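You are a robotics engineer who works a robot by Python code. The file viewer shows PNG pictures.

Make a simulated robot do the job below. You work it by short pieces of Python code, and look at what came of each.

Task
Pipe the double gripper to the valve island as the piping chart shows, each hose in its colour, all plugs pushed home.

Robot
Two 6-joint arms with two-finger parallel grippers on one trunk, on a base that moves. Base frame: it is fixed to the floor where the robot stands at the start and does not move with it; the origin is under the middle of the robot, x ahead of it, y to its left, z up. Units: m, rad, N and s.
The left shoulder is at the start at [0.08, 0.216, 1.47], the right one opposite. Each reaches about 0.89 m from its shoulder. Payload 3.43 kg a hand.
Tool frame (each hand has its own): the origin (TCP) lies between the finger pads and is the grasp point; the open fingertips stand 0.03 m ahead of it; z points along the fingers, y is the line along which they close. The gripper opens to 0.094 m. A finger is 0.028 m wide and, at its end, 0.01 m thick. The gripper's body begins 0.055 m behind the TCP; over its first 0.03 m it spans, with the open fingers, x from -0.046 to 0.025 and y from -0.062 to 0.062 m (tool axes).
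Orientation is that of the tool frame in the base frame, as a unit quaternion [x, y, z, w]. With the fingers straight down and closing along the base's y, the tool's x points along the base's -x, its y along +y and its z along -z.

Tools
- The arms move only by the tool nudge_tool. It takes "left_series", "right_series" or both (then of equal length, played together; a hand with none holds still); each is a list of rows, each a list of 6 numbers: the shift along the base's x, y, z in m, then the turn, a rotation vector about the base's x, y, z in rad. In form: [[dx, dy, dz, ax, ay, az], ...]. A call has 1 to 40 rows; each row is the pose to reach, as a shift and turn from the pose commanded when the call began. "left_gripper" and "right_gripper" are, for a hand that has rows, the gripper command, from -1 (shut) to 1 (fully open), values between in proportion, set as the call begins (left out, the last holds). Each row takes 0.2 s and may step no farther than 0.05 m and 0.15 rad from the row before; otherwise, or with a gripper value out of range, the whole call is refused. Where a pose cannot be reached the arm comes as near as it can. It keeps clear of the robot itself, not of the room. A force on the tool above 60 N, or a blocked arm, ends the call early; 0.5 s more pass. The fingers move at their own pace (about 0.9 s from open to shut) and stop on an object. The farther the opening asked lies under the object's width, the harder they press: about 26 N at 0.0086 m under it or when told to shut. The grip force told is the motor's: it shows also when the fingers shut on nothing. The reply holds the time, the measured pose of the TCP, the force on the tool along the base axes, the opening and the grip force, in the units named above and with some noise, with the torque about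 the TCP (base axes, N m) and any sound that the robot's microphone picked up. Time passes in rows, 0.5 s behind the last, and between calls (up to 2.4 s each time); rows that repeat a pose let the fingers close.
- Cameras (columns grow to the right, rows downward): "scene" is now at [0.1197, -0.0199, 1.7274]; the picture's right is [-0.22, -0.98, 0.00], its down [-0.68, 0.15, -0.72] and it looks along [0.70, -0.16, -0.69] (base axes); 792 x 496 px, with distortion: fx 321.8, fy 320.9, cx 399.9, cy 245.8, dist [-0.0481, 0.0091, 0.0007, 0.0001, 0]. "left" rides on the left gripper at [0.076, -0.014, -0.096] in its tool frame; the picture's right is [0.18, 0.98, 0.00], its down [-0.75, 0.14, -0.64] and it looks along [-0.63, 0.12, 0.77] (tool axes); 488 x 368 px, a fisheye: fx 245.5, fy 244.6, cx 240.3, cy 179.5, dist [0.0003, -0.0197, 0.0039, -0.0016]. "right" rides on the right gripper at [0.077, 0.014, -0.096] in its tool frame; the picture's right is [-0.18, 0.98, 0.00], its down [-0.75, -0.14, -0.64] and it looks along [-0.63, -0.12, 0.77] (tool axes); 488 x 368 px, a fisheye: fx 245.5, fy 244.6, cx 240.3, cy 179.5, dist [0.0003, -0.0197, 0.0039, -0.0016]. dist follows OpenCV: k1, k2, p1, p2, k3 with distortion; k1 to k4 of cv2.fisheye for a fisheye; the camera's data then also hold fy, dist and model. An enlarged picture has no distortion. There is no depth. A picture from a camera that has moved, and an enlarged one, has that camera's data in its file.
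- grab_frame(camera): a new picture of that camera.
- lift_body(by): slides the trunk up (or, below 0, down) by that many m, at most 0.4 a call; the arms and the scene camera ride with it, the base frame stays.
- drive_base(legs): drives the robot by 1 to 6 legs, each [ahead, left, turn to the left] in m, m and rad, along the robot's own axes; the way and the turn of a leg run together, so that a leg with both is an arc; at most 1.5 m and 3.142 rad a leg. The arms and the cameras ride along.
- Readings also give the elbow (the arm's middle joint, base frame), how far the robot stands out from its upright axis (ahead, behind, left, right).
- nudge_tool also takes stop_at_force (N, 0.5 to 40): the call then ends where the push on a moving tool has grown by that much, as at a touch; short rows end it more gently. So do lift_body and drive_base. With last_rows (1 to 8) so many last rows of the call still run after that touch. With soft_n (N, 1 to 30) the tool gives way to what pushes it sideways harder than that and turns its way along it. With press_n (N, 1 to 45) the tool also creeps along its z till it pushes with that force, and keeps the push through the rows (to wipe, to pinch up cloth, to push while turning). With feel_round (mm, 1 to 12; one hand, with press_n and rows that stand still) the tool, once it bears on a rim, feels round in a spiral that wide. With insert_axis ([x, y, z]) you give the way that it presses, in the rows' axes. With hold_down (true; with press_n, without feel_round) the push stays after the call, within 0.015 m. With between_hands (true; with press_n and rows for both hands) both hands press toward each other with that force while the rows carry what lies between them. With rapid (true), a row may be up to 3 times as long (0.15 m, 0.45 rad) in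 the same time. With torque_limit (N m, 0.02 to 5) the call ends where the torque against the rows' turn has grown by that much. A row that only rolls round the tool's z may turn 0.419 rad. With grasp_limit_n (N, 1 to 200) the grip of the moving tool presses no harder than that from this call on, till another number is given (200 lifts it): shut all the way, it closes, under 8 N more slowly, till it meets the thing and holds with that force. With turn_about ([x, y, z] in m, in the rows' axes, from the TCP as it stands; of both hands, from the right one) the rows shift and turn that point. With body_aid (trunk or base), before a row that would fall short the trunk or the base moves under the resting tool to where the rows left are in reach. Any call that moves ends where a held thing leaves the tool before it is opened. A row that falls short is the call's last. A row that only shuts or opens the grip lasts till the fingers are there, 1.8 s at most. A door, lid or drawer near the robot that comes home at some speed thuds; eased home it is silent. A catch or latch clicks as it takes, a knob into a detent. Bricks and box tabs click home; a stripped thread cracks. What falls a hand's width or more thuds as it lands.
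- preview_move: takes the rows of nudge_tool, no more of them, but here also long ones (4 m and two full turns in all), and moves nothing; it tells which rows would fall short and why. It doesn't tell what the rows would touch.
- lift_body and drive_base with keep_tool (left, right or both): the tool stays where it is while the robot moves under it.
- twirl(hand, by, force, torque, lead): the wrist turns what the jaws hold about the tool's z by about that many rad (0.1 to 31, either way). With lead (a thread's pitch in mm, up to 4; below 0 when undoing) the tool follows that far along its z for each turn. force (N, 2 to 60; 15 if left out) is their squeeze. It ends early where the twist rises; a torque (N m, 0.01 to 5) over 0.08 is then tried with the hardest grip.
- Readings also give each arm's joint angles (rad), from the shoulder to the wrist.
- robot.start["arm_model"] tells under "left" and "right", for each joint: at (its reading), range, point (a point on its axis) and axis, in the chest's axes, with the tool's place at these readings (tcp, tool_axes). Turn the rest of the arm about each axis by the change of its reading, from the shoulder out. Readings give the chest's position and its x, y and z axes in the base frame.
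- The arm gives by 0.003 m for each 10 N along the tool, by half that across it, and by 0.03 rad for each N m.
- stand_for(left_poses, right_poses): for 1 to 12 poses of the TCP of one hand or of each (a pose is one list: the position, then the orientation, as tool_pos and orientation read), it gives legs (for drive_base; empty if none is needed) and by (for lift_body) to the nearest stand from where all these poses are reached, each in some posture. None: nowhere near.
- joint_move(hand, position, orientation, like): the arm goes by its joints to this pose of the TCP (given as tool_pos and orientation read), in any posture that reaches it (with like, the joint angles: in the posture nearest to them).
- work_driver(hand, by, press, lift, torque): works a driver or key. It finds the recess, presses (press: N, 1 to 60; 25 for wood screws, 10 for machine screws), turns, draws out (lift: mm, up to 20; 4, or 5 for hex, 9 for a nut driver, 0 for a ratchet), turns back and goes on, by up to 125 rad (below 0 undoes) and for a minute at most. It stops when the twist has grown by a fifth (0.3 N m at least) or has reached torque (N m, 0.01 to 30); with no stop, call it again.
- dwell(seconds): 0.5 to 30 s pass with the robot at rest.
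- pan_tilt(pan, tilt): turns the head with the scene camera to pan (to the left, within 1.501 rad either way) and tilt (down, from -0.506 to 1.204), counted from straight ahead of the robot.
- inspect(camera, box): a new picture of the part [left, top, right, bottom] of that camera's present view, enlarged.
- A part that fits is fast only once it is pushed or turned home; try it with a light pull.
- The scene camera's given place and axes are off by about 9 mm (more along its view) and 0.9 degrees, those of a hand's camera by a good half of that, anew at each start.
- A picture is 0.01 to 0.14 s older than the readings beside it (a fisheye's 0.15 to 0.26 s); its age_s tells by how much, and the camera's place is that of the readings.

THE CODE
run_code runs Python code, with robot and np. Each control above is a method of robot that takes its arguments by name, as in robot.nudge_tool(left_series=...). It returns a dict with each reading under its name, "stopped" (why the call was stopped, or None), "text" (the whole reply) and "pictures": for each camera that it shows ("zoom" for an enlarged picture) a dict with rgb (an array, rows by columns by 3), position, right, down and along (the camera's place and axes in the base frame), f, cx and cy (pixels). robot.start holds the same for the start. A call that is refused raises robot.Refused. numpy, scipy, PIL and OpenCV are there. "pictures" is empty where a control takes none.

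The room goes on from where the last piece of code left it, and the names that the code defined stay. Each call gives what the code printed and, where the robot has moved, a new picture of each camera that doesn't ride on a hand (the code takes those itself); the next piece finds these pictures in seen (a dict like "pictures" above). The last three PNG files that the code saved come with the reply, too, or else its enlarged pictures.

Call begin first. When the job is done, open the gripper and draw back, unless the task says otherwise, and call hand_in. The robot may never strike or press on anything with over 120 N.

Request:
begin()

```text
The code runs in /workdir/runs/start0.
t: 0.0
left_tool_pos: [0.5227, 0.1007, 0.999]
left_orientation: [-0.001, 1.0, 0.0, -0.001]
left_wrist_force: [0.3, 0.5, 0.3]
left_ft_torque: [0.01, -0.01, -0.02]
left_width: 0.0942
left_grasp_force: 0.1
left_joint angles: [-0.255, 0.307, 0.0, 1.6, 0.0, -1.906, 0.255]
left_elbow: [0.222, 0.1774, 1.1366]
right_tool_pos: [0.4098, -0.2121, 1.0002]
right_orientation: [0.0, 1.0, -0.001, 0.001]
right_wrist_force: [-0.5, -0.3, -0.6]
right_ft_torque: [-0.01, -0.01, 0.0]
right_width: 0.0939
right_grasp_force: 0.1
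right_joint angles: [-0.01, -0.035, 0.0, 2.037, -0.002, -2.0, 0.009]
right_elbow: [0.1031, -0.2182, 1.1074]
trunk travel left (down, up): [-0.801, 0.039]
robot x, y, heading: [0.0019, 0.0029, -0.001]
stands out: [0.569, 0.332, 0.304, 0.305]
chest position: [0.0001, 0.0008, 1.4693]
chest axes: [[1.0, 0.0, -0.0002], [0.0, 1.0, 0.0], [0.0002, 0.0, 1.0]]
head pan, tilt: [-0.218, 0.764]
at 0 s; pictures: scene
```

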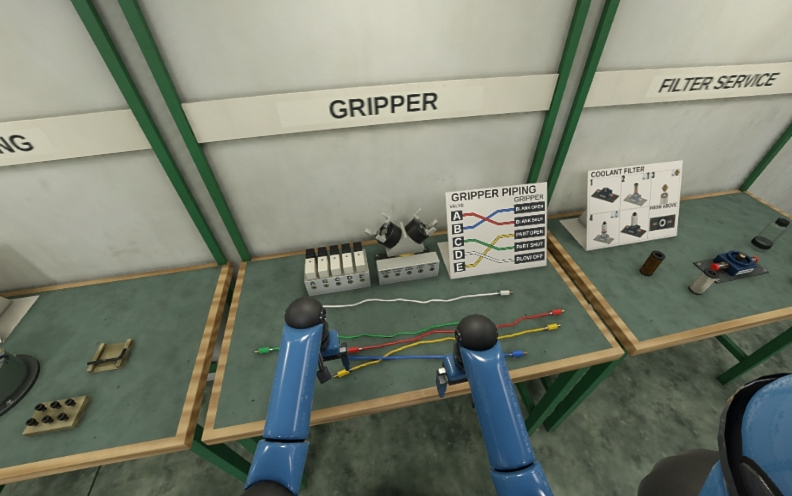

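```python
from PIL import Image
print(robot.start.keys())
print(robot.start['arm_model'])
def save(p,name): Image.fromarray(np.asarray(p['rgb']).astype(np.uint8)).save(name)
r=robot.inspect(camera='scene',box=[435,175,560,285]); print(r['text']); save(r['pictures']['zoom'],'a.png')
r=robot.inspect(camera='scene',box=[295,205,445,305]); save(r['pictures']['zoom'],'b.png')
r=robot.inspect(camera='scene',box=[240,270,580,400]); save(r['pictures']['zoom'],'c.png')
print({k:v for k,v in r['pictures']['zoom'].items() if k!='rgb'})
print({k:v for k,v in robot.start['pictures']['scene'].items() if k!='rgb'})
```

```text
dict_keys(['stopped', 'text', 't', 'left_tool_pos', 'left_orientation', 'left_wrist_force', 'left_ft_torque', 'left_width', 'left_grasp_force', 'left_joint angles', 'left_elbow', 'right_tool_pos', 'right_orientation', 'right_wrist_force', 'right_ft_torque', 'right_width', 'right_grasp_force', 'right_joint angles', 'right_elbow', 'trunk travel left (down, up)', 'robot x, y, heading', 'stands out', 'chest position', 'chest axes', 'head pan, tilt', 'pictures', 'arm_model'])
{'left': {'at': [-0.25447, 0.30665, 0.0, 1.60012, 0.0, -1.90677, 0.25447], 'range': [[-1.8675, 1.8675], [-1.15192, 2.16421], [0.0, 0.0], [0.03491, 2.56563], [-2.86234, 2.86234], [-2.00713, 2.00713], [-3.00197, 3.00197]], 'point': [[0.0797, 0.2157, 0.1021], [0.0797, 0.2157, 0.0002], [0.1115, 0.2074, -0.1034], [0.2198, 0.1792, -0.3341], [0.3244, 0.152, -0.3355], [0.5217, 0.1007, -0.2643], [0.5217, 0.1007, -0.3343]], 'axis': [[-0.0002, 0.0, 1.0], [-0.2517, -0.9678, 0.0], [0.0, 0.0, 0.0], [-0.2517, -0.9678, 0.0], [-0.9136, 0.2377, -0.3298], [-0.2517, -0.9678, -0.0001], [-0.0003, 0.0, 1.0]], 'slides': [False, False, False, False, False, False, False], 'tcp': [0.5218, 0.1007, -0.4693], 'tool_axes': [[-1.0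, 0.0, -0.0003], [0.0, 1.0, 0.0], [0.0003, 0.0, -1.0]]}, 'right': {'at': [-0.0103, -0.03473, 0.0, 2.03645, -0.0014, -2.0005, 0.00925], 'range': [[-1.8675, 1.8675], [-1.15192, 2.16421], [0.0, 0.0], [0.03491, 2.56563], [-2.86234, 2.86234], [-2.00713, 2.00713], [-3.00197, 3.00197]], 'point': [[0.0797, -0.2156, 0.1021], [0.0797, -0.2156, 0.0002], [0.076, -0.2156, -0.1084], [0.1042, -0.2154, -0.3633], [0.212, -0.2142, -0.3544], [0.4081, -0.2122, -0.2642], [0.4083, -0.2123, -0.3342]], 'axis': [[0.0002, 0.0, -1.0], [0.0103, -0.9999, 0.0], [0.0, 0.0, 0.0], [0.0103, -0.9999, 0.0], [0.9084, 0.0094, 0.418], [0.0097, -1.0, 0.0013], [0.0016, -0.0013, -1.0]], 'slides': [False, False, False, False, False, False, False], 'tcp': [0.4085, -0.2125, -0.4692], 'tool_axes': [[-1.0, -0.0005, -0.0016], [-0.0005, 1.0, -0.0013], [0.0016, -0.0013, -1.0]]}}
4.46 times; it has an f, cx and cy of its own
{'position': array([ 0.1197, -0.0199,  1.7274]), 'right': array([-0.2164, -0.9763,  0.    ]), 'down': array([-0.6755,  0.1497, -0.722 ]), 'along': array([ 0.7048, -0.1563, -0.6919]), 'f': 732.8, 'cx': 371.9, 'cy': 41.3, 'age_s': 0.045}
{'position': array([ 0.1197, -0.0199,  1.7274]), 'right': array([-0.2164, -0.9763,  0.    ]), 'down': array([-0.6755,  0.1497, -0.722 ]), 'along': array([ 0.7048, -0.1563, -0.6919]), 'f': 321.8, 'cx': 399.9, 'cy': 245.8, 'fy': 320.9, 'dist': array([-0.0481,  0.0091,  0.0007,  0.0001,  0.    ]), 'model': 'radial', 'age_s': 0.045}
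at 0 s; pictures: a.png, b.png, c.png
```

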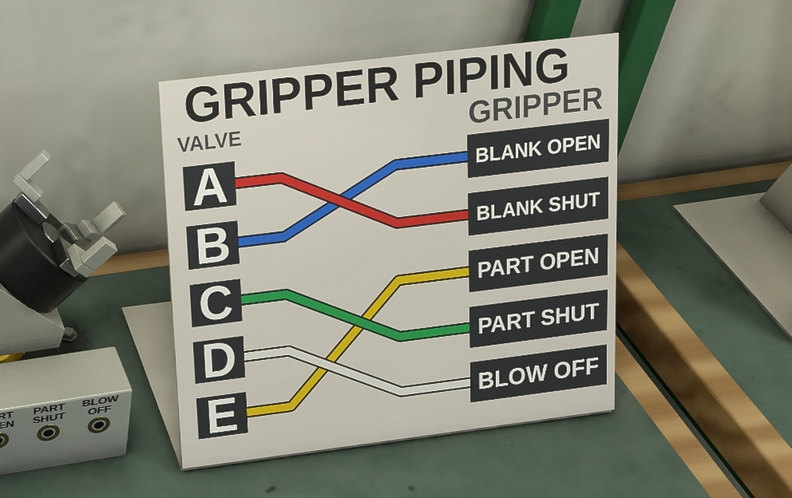

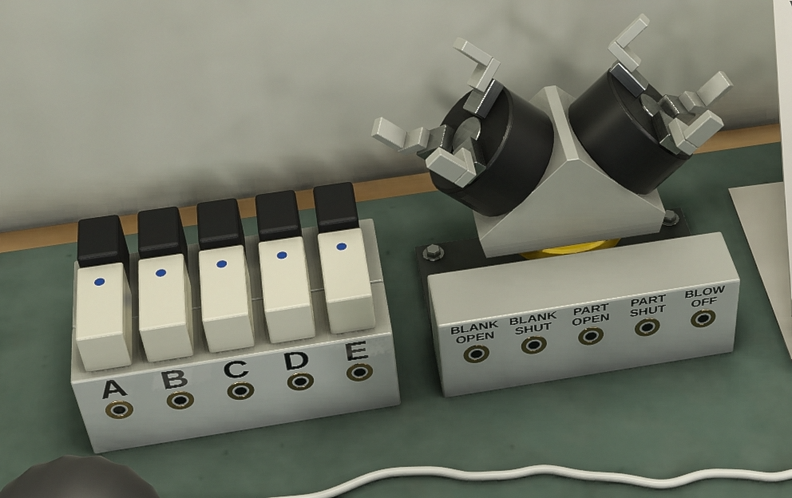

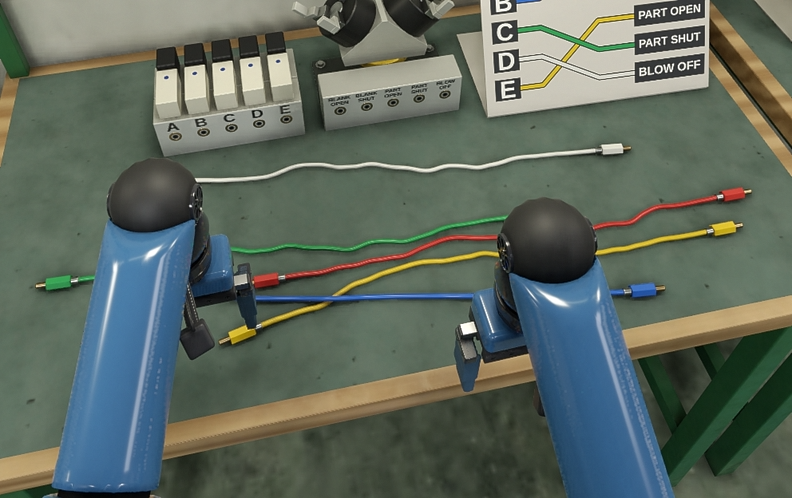

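```python
rl=robot.grab_frame(camera='left'); rr=robot.grab_frame(camera='right')
print(rl['text'])
def up(p,name,k=2):
    im=Image.fromarray(np.asarray(p['rgb']).astype(np.uint8)); im.resize((im.width*k,im.height*k),Image.LANCZOS).save(name)
up(rl['pictures']['left'],'a.png'); up(rr['pictures']['right'],'b.png')
print({k:v for k,v in rl['pictures']['left'].items() if k!='rgb'})
print({k:v for k,v in rr['pictures']['right'].items() if k!='rgb'})
```

```text
taken
{'position': array([0.4474, 0.0856, 1.0965]), 'right': array([-0.1847,  0.9828, -0.0019]), 'down': array([0.7534, 0.1428, 0.6418]), 'along': array([ 0.631 ,  0.1171, -0.7669]), 'f': 245.5, 'cx': 240.3, 'cy': 179.5, 'fy': 244.6, 'dist': array([ 0.0003, -0.0197,  0.0039, -0.0016]), 'model': 'fisheye', 'age_s': 0.242}
{'position': array([ 0.3315, -0.1986,  1.0958]), 'right': array([ 1.833e-01,  9.831e-01, -4.000e-04]), 'down': array([ 0.7531, -0.1402,  0.6428]), 'along': array([ 0.6319, -0.1181, -0.766 ]), 'f': 245.5, 'cx': 240.3, 'cy': 179.5, 'fy': 244.6, 'dist': array([ 0.0003, -0.0197,  0.0039, -0.0016]), 'model': 'fisheye', 'age_s': 0.181}
at 0 s; pictures: a.png, b.png
```

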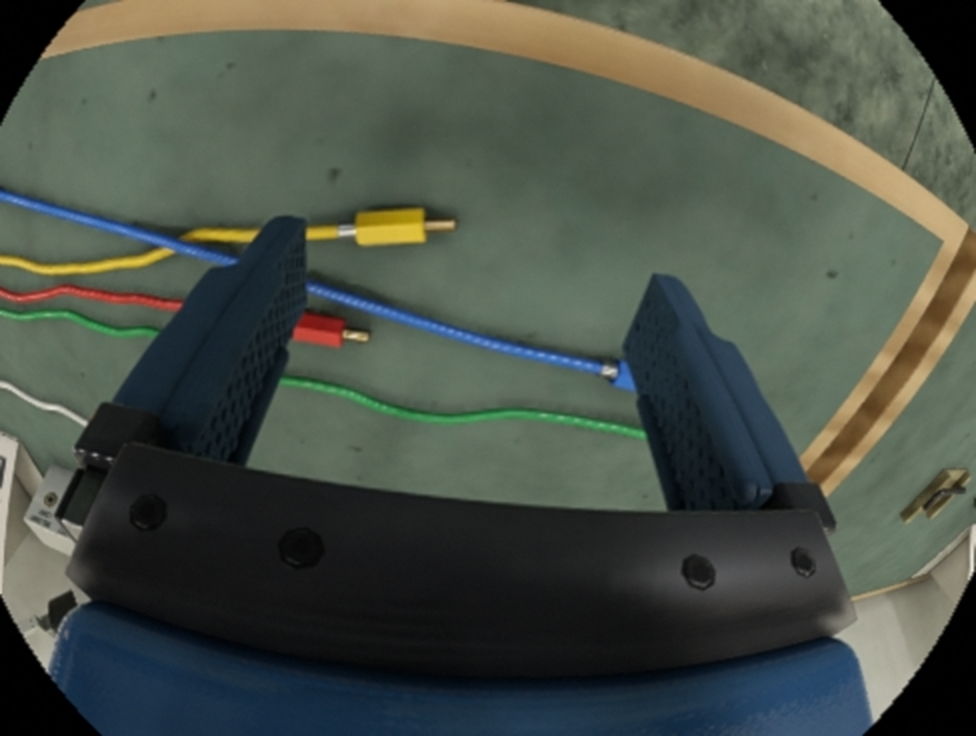

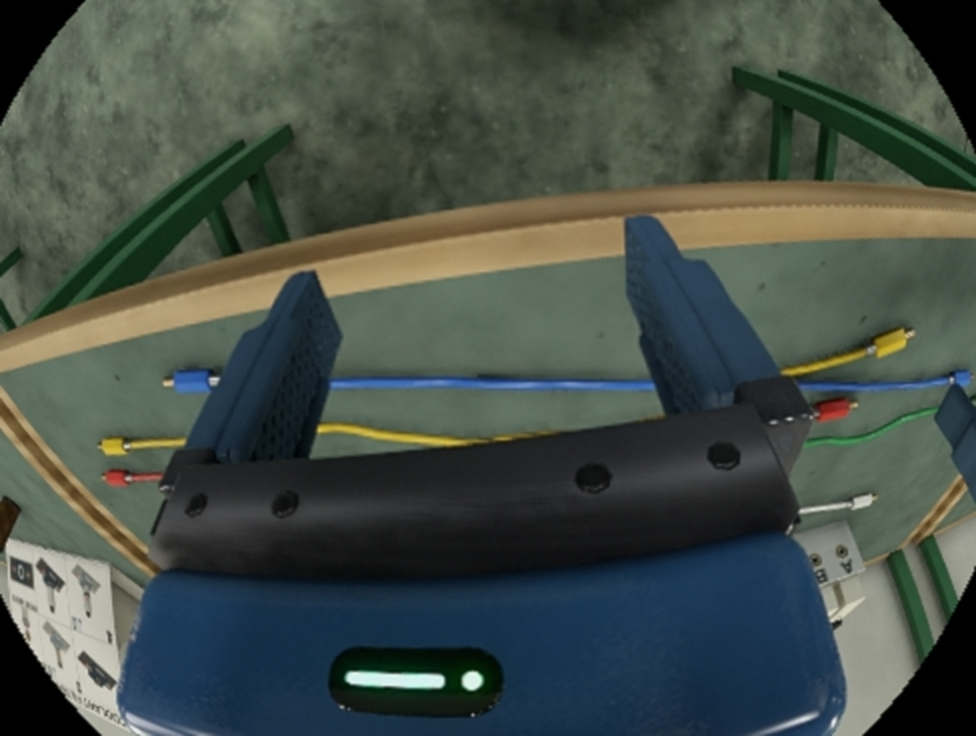

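```python
import cv2
from scipy.spatial.transform import Rotation as Rot
np.set_printoptions(precision=4,suppress=True,linewidth=150)
def Kof(p): return np.array([[p['f'],0,p['cx']],[0,p.get('fy',p['f']),p['cy']],[0,0,1.]])
def Rof(p): return np.array([p['right'],p['down'],p['along']],float).T
def ray(p,u,v):
    K=Kof(p); pt=np.array([[[u,v]]],float)
    m=p.get('model')
    if m=='fisheye':
        x=(u-p['cx'])/p['f']; y=(v-p['cy'])/p['fy']; td=np.hypot(x,y); th=td; k=p['dist']
        for i in range(30):
            th=td/(1+k[0]*th**2+k[1]*th**4+k[2]*th**6+k[3]*th**8)
        d=np.array([np.sin(th)*x/max(td,1e-9),np.sin(th)*y/max(td,1e-9),np.cos(th)])
    elif m=='radial':
        q=cv2.undistortPoints(pt,K,np.array(p['dist'],float))[0,0]; d=np.array([q[0],q[1],1])
    else:
        d=np.array([(u-p['cx'])/p['f'],(v-p['cy'])/p.get('fy',p['f']),1])
    d=Rof(p)@d
    return np.array(p['position'],float),d/np.linalg.norm(d)
def proj(p,X):
    c=Rof(p).T@(np.array(X,float)-p['position']); m=p.get('model')
    if m=='fisheye':
        r=np.hypot(c[0],c[1]); th=np.arctan2(r,c[2]); k=p['dist']; td=th*(1+k[0]*th**2+k[1]*th**4+k[2]*th**6+k[3]*th**8)
        return np.array([p['cx']+p['f']*td*c[0]/r,p['cy']+p['fy']*td*c[1]/r])
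    if m=='radial':
        return cv2.projectPoints(c[None],np.zeros(3),np.zeros(3),Kof(p),np.array(p['dist'],float))[0].ravel()
    return np.array([p['cx']+p['f']*c[0]/c[2],p['cy']+p.get('fy',p['f'])*c[1]/c[2]])
def tri(rays):
    A=np.zeros((3,3));b=np.zeros(3)
    for o,d in rays:
        M=np.eye(3)-np.outer(d,d);A+=M;b+=M@o
    X=np.linalg.solve(A,b)
    return X,[float(np.linalg.norm(np.cross(X-o,d))) for o,d in rays]
def onz(r,z):
    o,d=r; return o+d*(z-o[2])/d[2]
L0=rl['pictures']['left'];R0=rr['pictures']['right']
Zc=r['pictures']['zoom']
print('yellow L',tri([ray(L0,390/2,226/2),ray(R0,889/2,343/2),ray(Zc,241,335)]))
print('yellow L',tri([ray(L0,390/2,226/2),ray(R0,889/2,343/2)]))
print('blue R',tri([ray(R0,192/2,381/2),ray(Zc,642,290)]))
print('yellow R',tri([ray(R0,113/2,446/2),ray(Zc,724,229)]))
print('red R',tri([ray(R0,117/2,478/2),ray(Zc,733,194)]))
print('A',tri([ray(R0,842/2,551/2),ray(Zc,175,137)]))
```

```text
yellow L (array([0.5368, 0.0546, 0.8886]), [0.011491459749611065, 0.0029340488237357214, 0.013846480326871654])
yellow L (array([0.5462, 0.0616, 0.8859]), [0.001970665504211709, 0.0019706655042115817])
blue R (array([ 0.4894, -0.4404,  0.8726]), [0.00941338892351529, 0.009413388923515413])
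yellow R (array([ 0.5453, -0.5877,  0.8744]), [0.009833368166815301, 0.009833368166815347])
red R (array([ 0.5924, -0.6296,  0.8745]), [0.010205941100161792, 0.010205941100161788])
A (array([0.8065, 0.1077, 0.9275]), [0.00034254146438969356, 0.0003425414643896908])
at 0 s; pictures: none, as the robot has not moved
```

```python
state={}
def upd(r):
    for k,v in r.items():
        if k not in('pictures','text'): state[k]=v
    return r
upd(robot.start)
cmd={h:(np.array(robot.start[h+'_tool_pos'],float),Rot.from_quat(robot.start[h+'_orientation'])) for h in('left','right')}
def pose(h): return np.array(state[h+'_tool_pos'],float),Rot.from_quat(state[h+'_orientation'])
def rows_lin(d,rv=(0,0,0),step=0.03,astep=0.1,nmin=1):
    d=np.array(d,float);rv=np.array(rv,float)
    n=max(nmin,int(np.ceil(np.linalg.norm(d)/step)),int(np.ceil(np.linalg.norm(rv)/astep)))
    return [list(np.r_[d*i/n,rv*i/n]) for i in range(1,n+1)]
L=rows_lin([-0.12,0.28,0.1],nmin=12);R=rows_lin([-0.1,-0.25,0.1],nmin=12)
print(robot.preview_move(left_series=L,right_series=R)['text'])
r=upd(robot.nudge_tool(left_series=L,right_series=R)); print(r['text']); print(r['pictures'].keys())
```

```text
left hand would fall short: row 3, 4, 5, 6, 7, 8, 9, 10, 11, 12 (row 3: joint 5 at its end (1 is at the shoulder); short by 0.008 m and 0.0 rad; no clear posture reaches the last pose from here; it does with the base -0.141 m ahead and -0.141 to the left; it does with the tool turned by [0.367, -0.367, 0.0] rad about the base axes; with body_aid the robot looks for a place from which the rows are in reach)
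right hand would fall short: row 1, 2, 3, 4, 5, 6, 7, 8, 9, 10, 11, 12 (row 1: joint 5 at its end (1 is at the shoulder); short by 0.01 m and 0.0 rad; no clear posture reaches the last pose from here; it does with the base 0.0 m ahead and 0.3 to the left; it does with the tool turned by [-0.524, 0.0, 0.0] rad about the base axes; with body_aid the robot looks for a place from which the rows are in reach)
t: 1.1
left_tool_pos: [0.5127, 0.1245, 1.0081]
left_orientation: [-0.001, 1.0, 0.0, -0.001]
left_wrist_force: [-0.4, -0.6, -0.3]
left_ft_torque: [-0.03, 0.02, 0.02]
left_width: 0.0942
left_grasp_force: 0.0
left_joint angles: [-0.209, 0.271, 0.0, 1.676, 0.0, -1.948, 0.209]
left_elbow: [0.2095, 0.1866, 1.1321]
right_tool_pos: [0.4043, -0.2267, 1.005]
right_orientation: [0.0, 1.0, -0.001, 0.0]
right_wrist_force: [-0.1, 0.0, -0.4]
right_ft_torque: [0.02, -0.02, -0.03]
right_width: 0.0939
right_grasp_force: 0.0
right_joint angles: [0.033, -0.044, 0.0, 2.059, -0.002, -2.014, -0.035]
right_elbow: [0.1026, -0.2157, 1.1068]
right hand out of reach, approached as far as the arm can: row 1 (row 1: joint 5 at its end (1 is at the shoulder); short by 0.008 m and 0.0 rad)
left joints allow a turn about the tool's z of: [3.142, -2.793]
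right joints allow a turn about the tool's z of: [2.967, -2.967]
trunk travel left (down, up): [-0.801, 0.039]
robot x, y, heading: [0.0019, 0.0029, -0.001]
stands out: [0.558, 0.332, 0.304, 0.305]
chest position: [0.0003, 0.0006, 1.4693]
chest axes: [[1.0, 0.0, -0.0003], [0.0, 1.0, 0.0001], [0.0003, -0.0001, 1.0]]
head pan, tilt: [-0.218, 0.764]
dict_keys([])
at 1 s; pictures: scene
```

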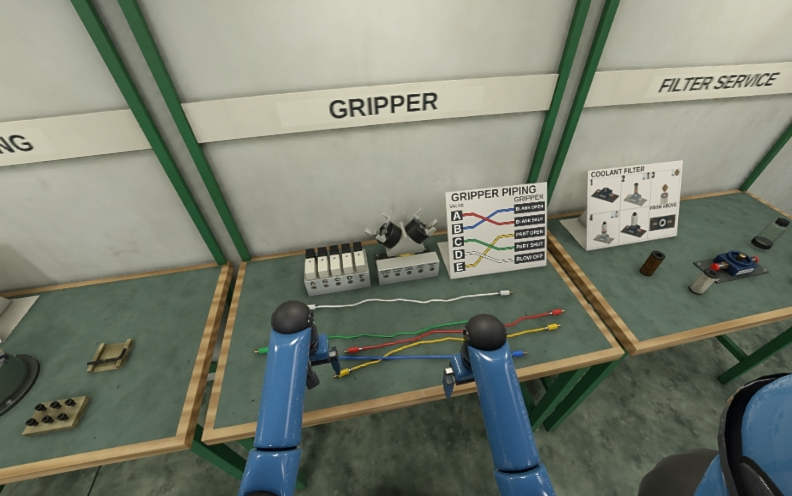

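```python
from scipy.optimize import least_squares
AM=robot.start['arm_model']
def fk(h,q,chest=None,allp=False):
    m=AM[h]; Rr=np.eye(3); t=np.zeros(3); pts=[]
    for i in range(7):
        a=np.array(m['axis'][i]); p=np.array(m['point'][i])
        pts.append(Rr@p+t)
        if np.linalg.norm(a)<.5: continue
        Ri=Rot.from_rotvec(a/np.linalg.norm(a)*(q[i]-m['at'][i])).as_matrix()
        t=t+Rr@(p-Ri@p); Rr=Rr@Ri
    P=Rr@np.array(m['tcp'])+t; T=Rr@np.array(m['tool_axes']).T
    cp=np.array(state['chest position']) if chest is None else chest[0]
    cR=np.array(state['chest axes']).T if chest is None else chest[1]
    if allp: return [cp+cR@x for x in pts]+[cp+cR@P]
    return cp+cR@P, Rot.from_matrix(cR@T)
def ik(h,P,Rt,q0=None,chest=None):
    q0=np.array(state[h+'_joint angles'] if q0 is None else q0,float)
    idx=[0,1,3,4,5,6]; rg=np.array(AM[h]['range'])[idx]
    def f(x):
        q=np.zeros(7);q[idx]=x; p,r=fk(h,q,chest); return np.r_[(p-P),0.3*(r*Rt.inv()).as_rotvec()]
    s=least_squares(f,np.clip(q0[idx],rg[:,0]+1e-3,rg[:,1]-1e-3),bounds=(rg[:,0],rg[:,1]))
    q=np.zeros(7);q[idx]=s.x
    return q,float(np.linalg.norm(s.fun))
for h in('left','right'):
    p,rr_=fk(h,state[h+'_joint angles']); print(p,rr_.as_quat(),state[h+'_tool_pos'])
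DOWN=Rot.from_quat([0,1,0,0])
def ori(yaw=0,tilt=0):
    # tilt>0: fingers point forward/down ; yaw about base z
    return Rot.from_rotvec([0,0,yaw])*Rot.from_rotvec([0,-tilt,0])*DOWN
print(ori(0,0.5).apply([0,0,1]))
print(ik('left',np.array([0.45,0.42,1.08]),ori(0.5,0.6)))
print(ik('right',np.array([0.36,-0.62,1.08]),ori(-0.9,0.6)))
```

```text
[0.5118 0.1247 1.0074] [-0.      1.      0.0002 -0.0005] [0.5127, 0.1245, 1.0081]
[ 0.4037 -0.226   1.0038] [-0.0006  1.     -0.0009  0.0005] [0.4043, -0.2267, 1.005]
[ 0.4794  0.     -0.8776]
(array([ 0.5046, -0.0444,  0.    ,  2.1964,  0.0028, -1.5521, -0.0038]), 8.330881768646848e-13)
(array([ 0.9861,  0.138 ,  0.    ,  1.9801,  0.0487, -1.5199, -0.0735]), 2.1178388418613416e-12)
at 1 s; pictures: none, as the robot has not moved
```

```python
def path_rows(h,wps,step=0.03,astep=0.1,base=None):
    p0,r0=base if base is not None else pose(h)
    rows=[];pp,rp=p0,r0
    for w in wps:
        P,Rt=np.array(w[0],float),w[1]
        rv=(Rt*rp.inv()).as_rotvec()
        n=max(1,int(np.ceil(np.linalg.norm(P-pp)/step)),int(np.ceil(np.linalg.norm(rv)/astep)))
        if len(w)>2: n=max(n,w[2])
        for i in range(1,n+1):
            pi=pp+(P-pp)*i/n; ri=Rot.from_rotvec(rv*i/n)*rp
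            rows.append([float(x) for x in np.r_[pi-p0,(ri*r0.inv()).as_rotvec()]])
        pp,rp=P,Rt
    return rows
L=path_rows('left',[([0.51,0.15,1.03],ori(0,0.3),3),([0.45,0.42,1.08],ori(0.5,0.6),15)])
R=path_rows('right',[([0.42,-0.24,1.02],ori(0,0.3),3),([0.36,-0.62,1.08],ori(-0.9,0.6),15)])
print(len(L),len(R))
pv=robot.preview_move(left_series=L,right_series=R);print(pv)
```

```text
19 19
{'stopped': None, 'text': 'every row is in reach', 'every row is in reach': '', 'pictures': {}}
at 1 s; pictures: scene
```

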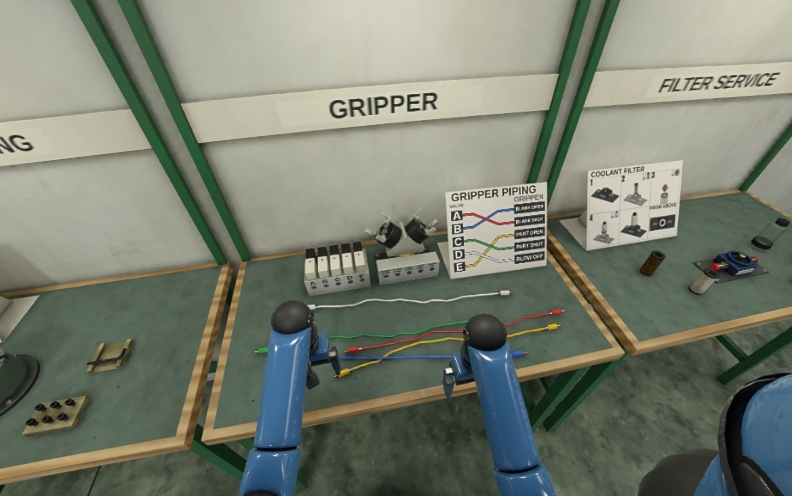

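```python
r=upd(robot.nudge_tool(left_series=L,right_series=R)); print(r['text'])
S1=robot.grab_frame(camera='scene')['pictures']['scene']
Z1=robot.inspect(camera='scene',box=[240,235,580,400])['pictures']['zoom'];save(Z1,'a.png')
Z2=robot.inspect(camera='scene',box=[245,290,400,390])['pictures']['zoom'];save(Z2,'b.png')
Z3=robot.inspect(camera='scene',box=[420,275,575,375])['pictures']['zoom'];save(Z3,'c.png')
```

```text
t: 5.5
left_tool_pos: [0.4485, 0.42, 1.08]
left_orientation: [-0.235, 0.926, 0.072, 0.288]
left_wrist_force: [0.2, 0.0, -0.4]
left_ft_torque: [-0.03, -0.03, -0.01]
left_width: 0.0942
left_grasp_force: 0.2
left_joint angles: [0.51, -0.049, 0.0, 2.199, 0.009, -1.546, -0.009]
left_elbow: [0.097, 0.2245, 1.106]
right_tool_pos: [0.3569, -0.6208, 1.0787]
right_orientation: [0.416, 0.86, -0.128, 0.268]
right_wrist_force: [-0.2, 0.6, -0.1]
right_ft_torque: [-0.01, -0.01, 0.0]
right_width: 0.0939
right_grasp_force: 0.0
right_joint angles: [0.993, 0.133, 0.0, 1.983, 0.058, -1.517, -0.079]
right_elbow: [0.1262, -0.2843, 1.1142]
left joints allow a turn about the tool's z of: [2.967, -2.967]
right joints allow a turn about the tool's z of: [2.967, -2.793]
trunk travel left (down, up): [-0.801, 0.039]
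robot x, y, heading: [0.0019, 0.0029, -0.001]
stands out: [0.501, 0.332, 0.483, 0.678]
chest position: [-0.0, 0.0008, 1.4693]
chest axes: [[1.0, 0.0, -0.0001], [0.0, 1.0, 0.0], [0.0001, 0.0, 1.0]]
head pan, tilt: [-0.218, 0.764]
at 6 s; pictures: scene, a.png, b.png, c.png
```

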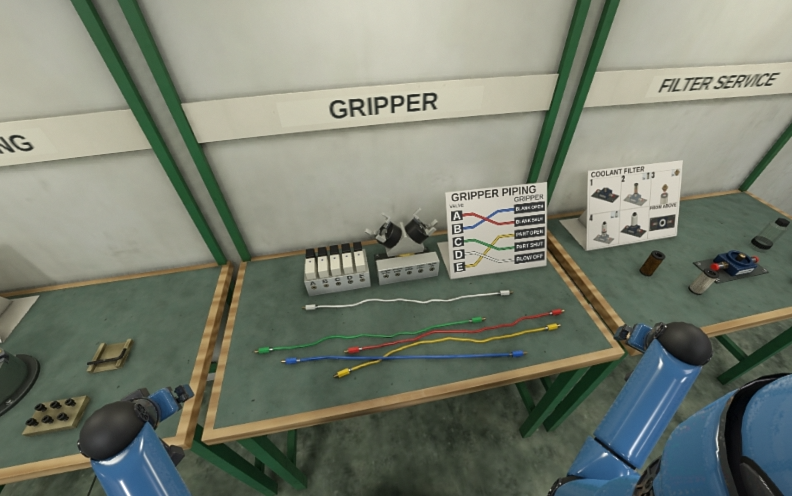

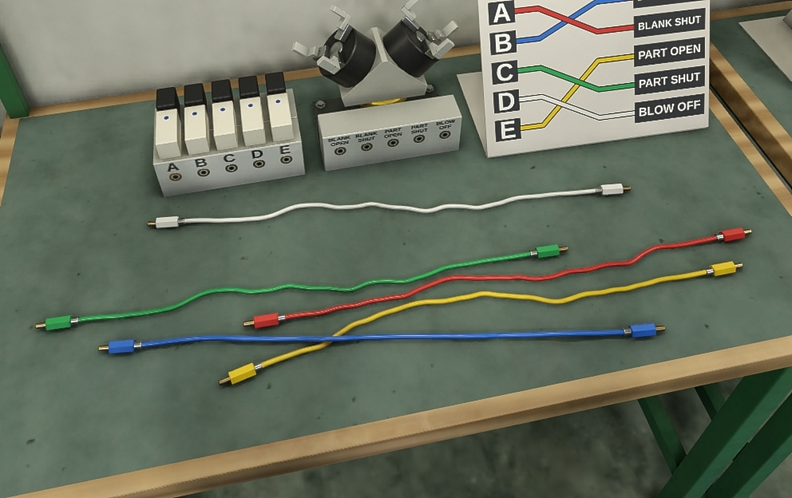

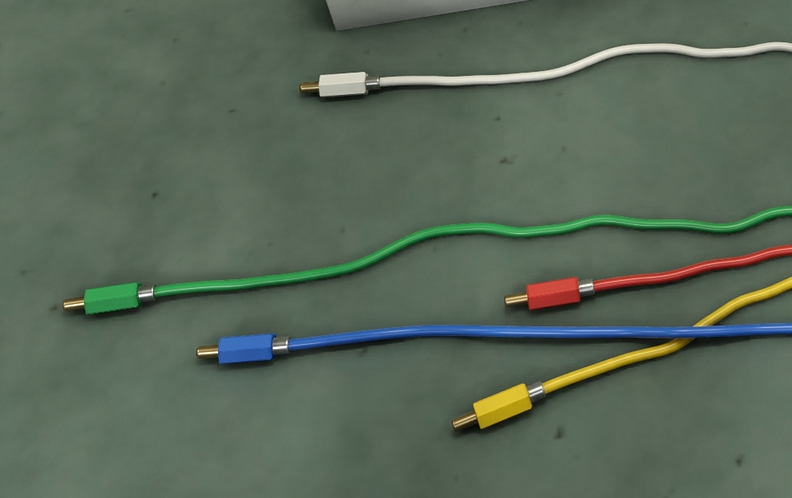

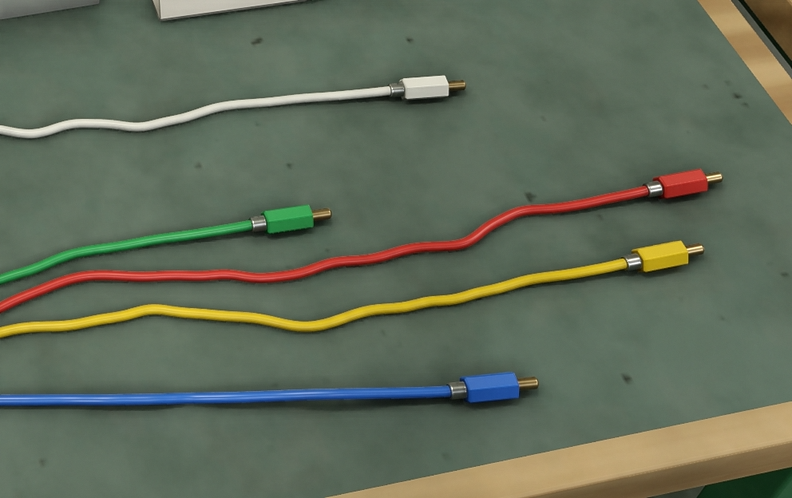

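```python
plugpx={'wL':(Z2,(300,88),(343,84),(380,82)),'gL':(Z2,(64,306),(111,299),(155,292)),'bL':(Z2,(197,352),(246,349),(290,345)),'rL':(Z2,(505,300),(553,293),(595,286)),'yL':(Z2,(454,425),(502,406),(543,389)),
'wR':(Z3,(466,85),(425,88),(390,91)),'gR':(Z3,(331,213),(289,219),(252,225)),'rR':(Z3,(722,177),(684,184),(647,190)),'yR':(Z3,(704,249),(663,257),(626,264)),'bR':(Z3,(538,383),(492,387),(450,391))}
for k,(p,a,b,c) in plugpx.items():
    A,B,C=[onz(ray(p,*x),0.878) for x in(a,b,c)]
    print(k,A,B,np.linalg.norm(A-C).round(4),np.degrees(np.arctan2(*(A-C)[[1,0]])).round(1))
for n,px in dict(A=(175,177),B=(203,172),C=(231,168),D=(259,164),E=(286,159),p1=(340,151),p2=(367,146),p3=(393,142),p4=(419,138),p5=(445,134)).items():
    print(n,onz(ray(Z1,*px),0.925))
for px in [(163,195),(305,175),(325,170),(461,150),(487,157),(708,126)]: print(px,onz(ray(Z1,*px),0.87))
for px in [(203,441),(623,353),(243,262)]: print(px,onz(ray(S1,*px),0.87))
```

```text
wL [0.7728 0.1562 0.878 ] [0.7699 0.1286 0.878 ] 0.0518 82.8
gL [0.6458 0.2909 0.878 ] [0.6445 0.2644 0.878 ] 0.0514 87.4
bL [0.5999 0.2136 0.878 ] [0.5957 0.1864 0.878 ] 0.0524 82.1
rL [0.5938 0.0388 0.878 ] [0.5922 0.0109 0.878 ] 0.0528 87.2
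yL [0.5255 0.0732 0.878 ] [0.5305 0.0464 0.878 ] 0.0512 101.1
wR [ 0.6845 -0.5313  0.878 ] [ 0.6882 -0.5028  0.878 ] 0.0534 -97.0
gR [ 0.6089 -0.3998  0.878 ] [ 0.6105 -0.372   0.878 ] 0.0524 -92.8
rR [ 0.5795 -0.6587  0.878 ] [ 0.58   -0.6316  0.878 ] 0.053 -91.6
yR [ 0.534  -0.6166  0.878 ] [ 0.5344 -0.5884  0.878 ] 0.0533 -91.0
bR [ 0.4746 -0.4708  0.878 ] [ 0.4781 -0.4434  0.878 ] 0.0528 -97.1
A [0.8087 0.1084 0.925 ]
B [0.8093 0.0698 0.925 ]
C [0.808  0.0309 0.925 ]
D [ 0.8068 -0.0084  0.925 ]
E [ 0.8077 -0.047   0.925 ]
p1 [ 0.8058 -0.1249  0.925 ]
p2 [ 0.8067 -0.1649  0.925 ]
p3 [ 0.806  -0.2035  0.925 ]
p4 [ 0.8054 -0.2425  0.925 ]
p5 [ 0.8047 -0.282   0.925 ]
(163, 195) [0.8257 0.1351 0.87  ]
(305, 175) [ 0.8178 -0.0724  0.87  ]
(325, 170) [ 0.8208 -0.1031  0.87  ]
(461, 150) [ 0.8145 -0.3145  0.87  ]
(487, 157) [ 0.7924 -0.349   0.87  ]
(708, 126) [ 0.7776 -0.7132  0.87  ]
(203, 441) [0.4324 0.3955 0.87  ]
(623, 353) [ 0.4114 -0.75    0.87  ]
(243, 262) [1.0341 0.3718 0.87  ]
at 6 s; pictures: none, as the robot has not moved
```

```python
def tcp_for(C,yaw,tilt,off=0.023):
    Rt=ori(yaw,tilt); return np.array(C)-Rt.apply([0,0,off]),Rt
picksL=[(0.77,0.129,83),(0.645,0.264,87),(0.596,0.186,82),(0.592,0.011,87),(0.53,0.046,101)]
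picksR=[(0.688,-0.503,-97),(0.61,-0.372,-93),(0.58,-0.5,-92),(0.534,-0.5,-91),(0.478,-0.443,-97)]
def margin(h,q):
    rg=np.array(AM[h]['range']); m=np.minimum(q-rg[:,0],rg[:,1]-q); m[2]=9; return m
for tilt in (0.26,0.4):
  for bx in (0.06,0.1,0.14):
    for dz in (0,-0.06,-0.12):
        ch=(np.array([bx,-0.06,1.469+dz]),np.eye(3)); out=[]
        for h,pk,ys in(('left',picksL,[0.108,-0.047]),('right',picksR,[-0.125,-0.282])):
            T=[tcp_for([x,y,z],np.radians(a),tilt) for x,y,a in pk for z in(0.885,0.95)]+[tcp_for([0.80,y,z],0,tilt) for y in ys for z in (0.925,0.97)]
            es=[];m6=[];m4=[]
            for P,Rt in T:
                q,e=ik(h,P,Rt,q0=[0,0.4,0,1.4,0,-1.5,0],chest=ch); es.append(e); m=margin(h,q); m6.append(m[5]); m4.append(q[3])
            out+=[round(max(es),3),round(min(m6),2),round(min(m4),2)]
        print(tilt,bx,dz,out)
```

```text
0.26 0.06 0 [0.037, np.float64(0.04), np.float64(0.22), 0.014, np.float64(0.18), np.float64(0.22)]
0.26 0.06 -0.06 [0.034, np.float64(0.0), np.float64(0.22), 0.0, np.float64(0.0), np.float64(0.56)]
0.26 0.06 -0.12 [0.076, np.float64(0.0), np.float64(0.55), 0.04, np.float64(0.0), np.float64(0.83)]
0.26 0.1 0 [0.007, np.float64(0.0), np.float64(0.22), 0.0, np.float64(0.18), np.float64(0.68)]
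0.26 0.1 -0.06 [0.043, np.float64(0.0), np.float64(0.71), 0.001, np.float64(0.0), np.float64(0.95)]
0.26 0.1 -0.12 [0.085, np.float64(0.0), np.float64(0.96), 0.042, np.float64(0.0), np.float64(1.12)]
0.26 0.14 0 [0.007, np.float64(0.0), np.float64(0.76), 0.0, np.float64(0.16), np.float64(1.0)]
0.26 0.14 -0.06 [0.05, np.float64(0.0), np.float64(1.03), 0.003, np.float64(0.0), np.float64(1.2)]
0.26 0.14 -0.12 [0.091, np.float64(0.0), np.float64(1.21), 0.044, np.float64(0.0), np.float64(1.34)]
0.4 0.06 0 [0.042, np.float64(0.0), np.float64(0.22), 0.003, np.float64(0.22), np.float64(0.22)]
0.4 0.06 -0.06 [0.043, np.float64(0.0), np.float64(0.22), 0.0, np.float64(0.05), np.float64(0.79)]
0.4 0.06 -0.12 [0.084, np.float64(0.0), np.float64(0.45), 0.029, np.float64(0.0), np.float64(1.02)]
0.4 0.1 0 [0.013, np.float64(0.0), np.float64(0.22), 0.0, np.float64(0.21), np.float64(0.8)]
0.4 0.1 -0.06 [0.055, np.float64(0.0), np.float64(0.64), 0.0, np.float64(0.04), np.float64(1.07)]
0.4 0.1 -0.12 [0.096, np.float64(0.0), np.float64(0.91), 0.029, np.float64(0.0), np.float64(1.25)]
0.4 0.14 0 [0.021, np.float64(0.0), np.float64(0.67), 0.0, np.float64(0.18), np.float64(1.07)]
0.4 0.14 -0.06 [0.064, np.float64(0.0), np.float64(0.98), 0.0, np.float64(0.02), np.float64(1.28)]
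0.4 0.14 -0.12 [0.104, np.float64(0.0), np.float64(1.18), 0.035, np.float64(0.0), np.float64(1.44)]
at 6 s; pictures: none, as the robot has not moved
```

```python
r=upd(robot.pan_tilt(pan=0,tilt=1.2)); print(r['text'][-300:])
print(robot.stand_for(left_poses=[list(np.r_[P,Rt.as_quat()]) for P,Rt in [tcp_for([0.80,-0.047,0.925],0,0.3),tcp_for([0.53,0.046,0.885],1.76,0.3)]],right_poses=[list(np.r_[P,Rt.as_quat()]) for P,Rt in [tcp_for([0.80,-0.125,0.925],0,0.3)]]))
```

```text
bow: [0.1254, -0.2866, 1.115]
trunk travel left (down, up): [-0.801, 0.039]
robot x, y, heading: [0.0019, 0.0029, -0.001]
stands out: [0.501, 0.332, 0.483, 0.678]
chest position: [-0.0001, 0.0008, 1.4693]
chest axes: [[1.0, 0.0, 0.0], [0.0, 1.0, 0.0], [0.0, 0.0, 1.0]]
head pan, tilt: [-0.002, 1.199]
{'stopped': None, 'text': 'legs: [[0.3, 0.0, 0.0]]\nby: 0.0', 'legs': [[0.3, 0.0, 0.0]], 'by': 0.0, 'pictures': {}}
at 7 s; pictures: scene
```

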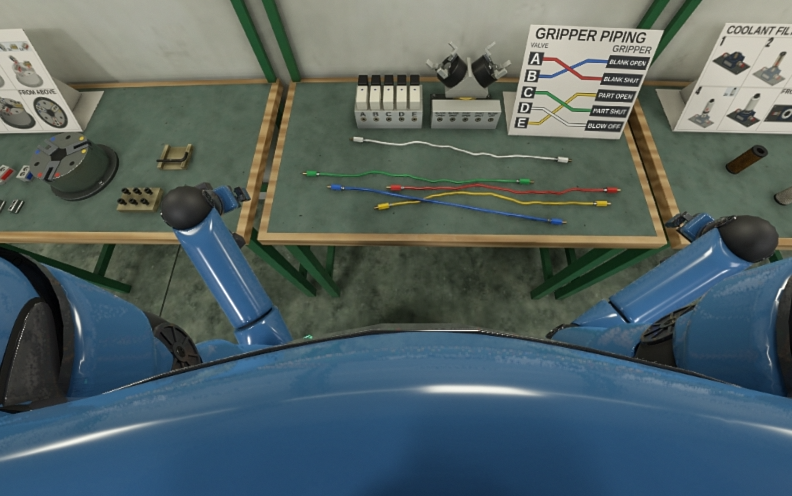

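```python
r=upd(robot.drive_base(legs=[[0.12,-0.05,0]])); print(r['text'])
r=upd(robot.pan_tilt(pan=-0.05,tilt=0.9))
S2=robot.grab_frame(camera='scene')['pictures']['scene']
print({k:v for k,v in S2.items() if k!='rgb'})
```

```text
t: 8.7
left_tool_pos: [0.567, 0.3694, 1.0806]
left_orientation: [-0.236, 0.925, 0.072, 0.289]
left_wrist_force: [0.1, -0.1, 1.4]
left_ft_torque: [-0.03, -0.01, 0.01]
left_width: 0.0942
left_grasp_force: 0.1
left_joint angles: [0.508, -0.049, 0.0, 2.199, 0.007, -1.546, -0.009]
left_elbow: [0.217, 0.1751, 1.1049]
right_tool_pos: [0.4761, -0.6707, 1.0797]
right_orientation: [0.415, 0.859, -0.128, 0.27]
right_wrist_force: [-0.2, 0.3, -0.7]
right_ft_torque: [0.03, 0.0, 0.0]
right_width: 0.0939
right_grasp_force: 0.1
right_joint angles: [0.991, 0.133, 0.0, 1.983, 0.056, -1.515, -0.079]
right_elbow: [0.2487, -0.3352, 1.1153]
trunk travel left (down, up): [-0.801, 0.039]
robot x, y, heading: [0.1187, -0.0474, 0.005]
stands out: [0.499, 0.391, 0.484, 0.677]
chest position: [0.1174, -0.0483, 1.469]
chest axes: [[1.0, 0.0, 0.0023], [0.0, 1.0, -0.0009], [-0.0023, 0.0009, 1.0]]
head pan, tilt: [-0.002, 1.199]
{'position': array([ 0.2342, -0.0542,  1.7156]), 'right': array([-0.049 , -0.9988,  0.    ]), 'down': array([-0.7821,  0.0383, -0.6219]), 'along': array([ 0.6212, -0.0305, -0.7831]), 'f': 321.8, 'cx': 399.9, 'cy': 245.8, 'fy': 320.9, 'dist': array([-0.0481,  0.0091,  0.0007,  0.0001,  0.    ]), 'model': 'radial', 'age_s': 0.028}
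at 10 s; pictures: scene
```

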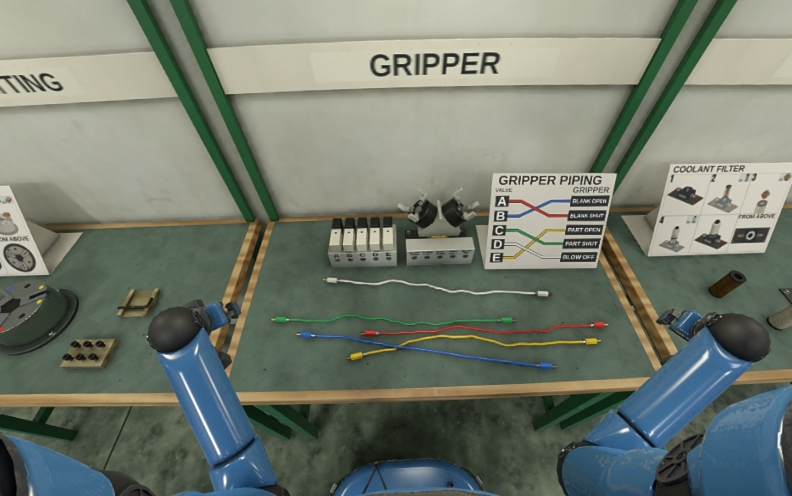

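```python
def brief(r,h):
    print(h,'t',r.get('t'),'pos',r[h+'_tool_pos'],'q',r[h+'_orientation'],'F',r[h+'_wrist_force'],'w',r[h+'_width'],'g',r[h+'_grasp_force'],'stopped:',r['stopped'])
    known=('t:','left_','right_','left joints','right joints','trunk travel','robot x','stands out','chest ','head pan')
    for l in r['text'].split('\n'):
        if not l.startswith(known): print('   >',l)
def go(h,wps,grip=None,step=0.03,astep=0.1,check=True,quiet=False,**kw):
    rows=path_rows(h,wps,step,astep)
    assert len(rows)<=40,len(rows)
    if check:
        pv=robot.preview_move(**{h+'_series':rows})
        if 'every row is in reach' not in pv['text']:
            raise RuntimeError(pv['text'])
    a={h+'_series':rows}
    if grip is not None: a[h+'_gripper']=grip
    r=upd(robot.nudge_tool(**a,**kw))
    if not quiet or r['stopped']: brief(r,h)
    return r
def gw(w): return w/0.094*2-1
def snap(cam,box=None):
    r=robot.grab_frame(camera=cam) if box is None else robot.inspect(camera=cam,box=[int(round(b)) for b in box])
    p=r['pictures'][cam if box is None else 'zoom']; p['cam']=cam
    return p
r=go('left',[([0.64,0.15,1.04],ori(0,0.4)),([0.72,0.03,0.99],ori(0,0.4))])
r=upd(robot.dwell(seconds=0.6)); print(r['text'])
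p=snap('left');up(p,'a.png')
print(robot.grab_frame(camera='left').keys())
```

```text
left t 13.1 pos [0.7196, 0.0304, 0.9899] q [0.002, 0.98, 0.002, 0.198] F [0.3, 0.7, 1.3] w 0.0942 g 0.2 stopped: None
t: 13.7
left_tool_pos: [0.7187, 0.0289, 0.9902]
left_orientation: [0.001, 0.98, 0.002, 0.2]
left_wrist_force: [0.1, 0.7, -0.5]
left_mean force: [0.07, 0.12, -0.15]
left_ft_torque: [-0.03, 0.0, 0.0]
left_width: 0.0942
left_grasp_force: 0.0
left_joint angles: [-0.3, 0.297, 0.0, 1.529, -0.119, -1.442, 0.29]
left_elbow: [0.3347, 0.1204, 1.1325]
right_tool_pos: [0.4796, -0.6707, 1.0788]
right_orientation: [0.416, 0.86, -0.128, 0.267]
right_wrist_force: [0.7, -0.6, -1.0]
right_mean force: [0.11, -0.29, -0.06]
right_ft_torque: [-0.01, 0.02, 0.0]
right_width: 0.0939
right_grasp_force: 0.1
right_joint angles: [0.991, 0.133, 0.0, 1.983, 0.056, -1.515, -0.079]
right_elbow: [0.2462, -0.3374, 1.117]
trunk travel left (down, up): [-0.801, 0.039]
robot x, y, heading: [0.1191, -0.0476, 0.005]
stands out: [0.623, 0.391, 0.356, 0.678]
chest position: [0.1205, -0.0511, 1.4691]
chest axes: [[1.0, -0.0001, -0.0004], [0.0001, 1.0, 0.0003], [0.0004, -0.0003, 1.0]]
head pan, tilt: [-0.049, 0.899]
dict_keys(['stopped', 'text', 'taken', 'pictures'])
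at 14 s; pictures: scene, a.png
```

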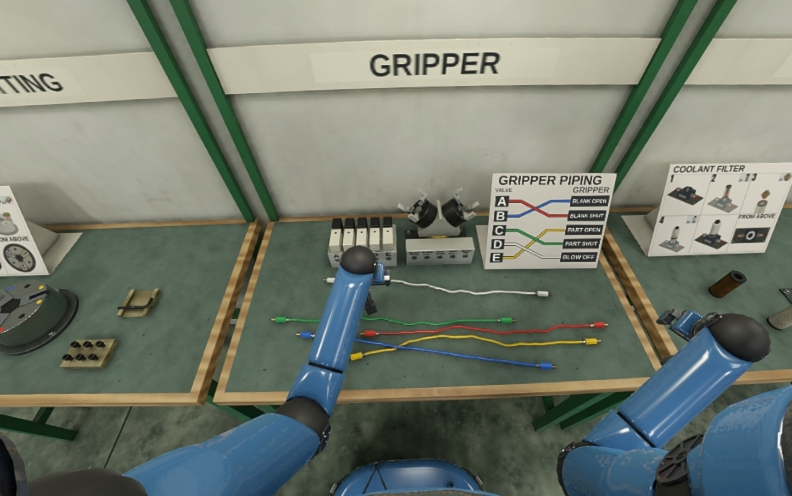

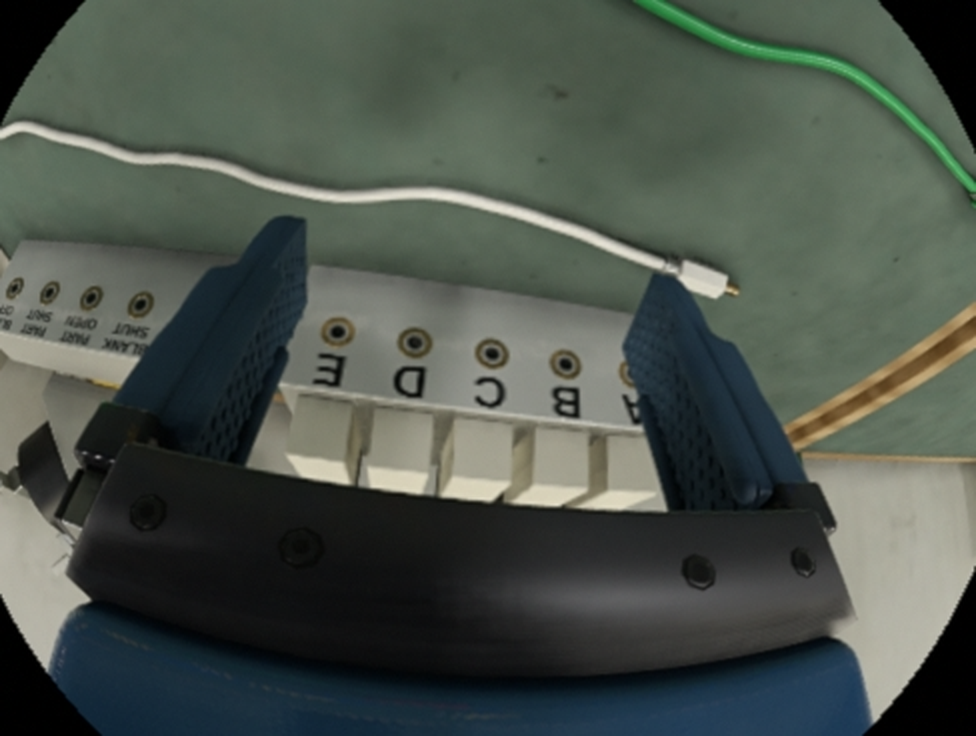

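```python
for i in range(5):
    r=upd(robot.dwell(seconds=0.5)); p=snap('left')
    print(r['left_tool_pos'],r['left_orientation'],r['chest position'],r['robot x, y, heading'],p['position'],p['along'],p['right'])
for i in range(3):
    p=snap('left');print(p['position'],p['along'],p['right'])
z=snap('left',[150,125,320,235]);save(z,'a.png');print({k:v for k,v in z.items() if k!='rgb'})
z=snap('left',[190,150,270,200]);save(z,'b.png');print({k:v for k,v in z.items() if k!='rgb'},z['rgb'].shape)
```

```text
[0.7187, 0.0291, 0.9904] [0.001, 0.98, 0.001, 0.2] [0.1202, -0.0509, 1.4691] [0.1191, -0.0476, 0.005] [0.611  0.0141 1.0483] [ 0.8807  0.1175 -0.4588] [-0.1677  0.9833 -0.0701]
[0.7186, 0.0292, 0.9902] [0.001, 0.98, 0.001, 0.2] [0.1209, -0.0502, 1.4689] [0.1191, -0.0476, 0.005] [0.611  0.0142 1.0481] [ 0.8807  0.1174 -0.4588] [-0.1677  0.9833 -0.0701]
[0.7186, 0.0292, 0.9902] [0.001, 0.98, 0.001, 0.2] [0.121, -0.0502, 1.4689] [0.1191, -0.0476, 0.005] [0.611  0.0142 1.0481] [ 0.8807  0.1175 -0.4589] [-0.1677  0.9833 -0.07  ]
[0.7187, 0.0292, 0.9902] [0.001, 0.98, 0.001, 0.2] [0.121, -0.0503, 1.4689] [0.1191, -0.0476, 0.005] [0.611  0.0142 1.0481] [ 0.8807  0.1175 -0.4589] [-0.1677  0.9833 -0.07  ]
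[0.7187, 0.0292, 0.9902] [0.001, 0.98, 0.001, 0.2] [0.121, -0.0503, 1.4689] [0.1191, -0.0476, 0.005] [0.611  0.0142 1.0481] [ 0.8807  0.1175 -0.4589] [-0.1677  0.9833 -0.07  ]
[0.611  0.0142 1.0481] [ 0.8807  0.1175 -0.4589] [-0.1677  0.9833 -0.07  ]
[0.611  0.0142 1.0481] [ 0.8807  0.1175 -0.4589] [-0.1677  0.9833 -0.07  ]
[0.611  0.0142 1.0481] [ 0.8807  0.1175 -0.4589] [-0.1677  0.9833 -0.07  ]
{'position': array([0.611 , 0.0142, 1.0481]), 'right': array([-0.1677,  0.9833, -0.07  ]), 'down': array([0.4431, 0.1387, 0.8858]), 'along': array([ 0.8807,  0.1175, -0.4589]), 'f': 663.1, 'cx': 260.5, 'cy': 242.2, 'age_s': 0.23, 'cam': 'left'}
{'position': array([0.611 , 0.0142, 1.0481]), 'right': array([-0.1677,  0.9833, -0.07  ]), 'down': array([0.4431, 0.1387, 0.8858]), 'along': array([ 0.8807,  0.1175, -0.4589]), 'f': 1472.4, 'cx': 307.6, 'cy': 271.7, 'age_s': 0.23, 'cam': 'left'} (488, 488, 3)
at 16 s; pictures: scene, a.png, b.png
```

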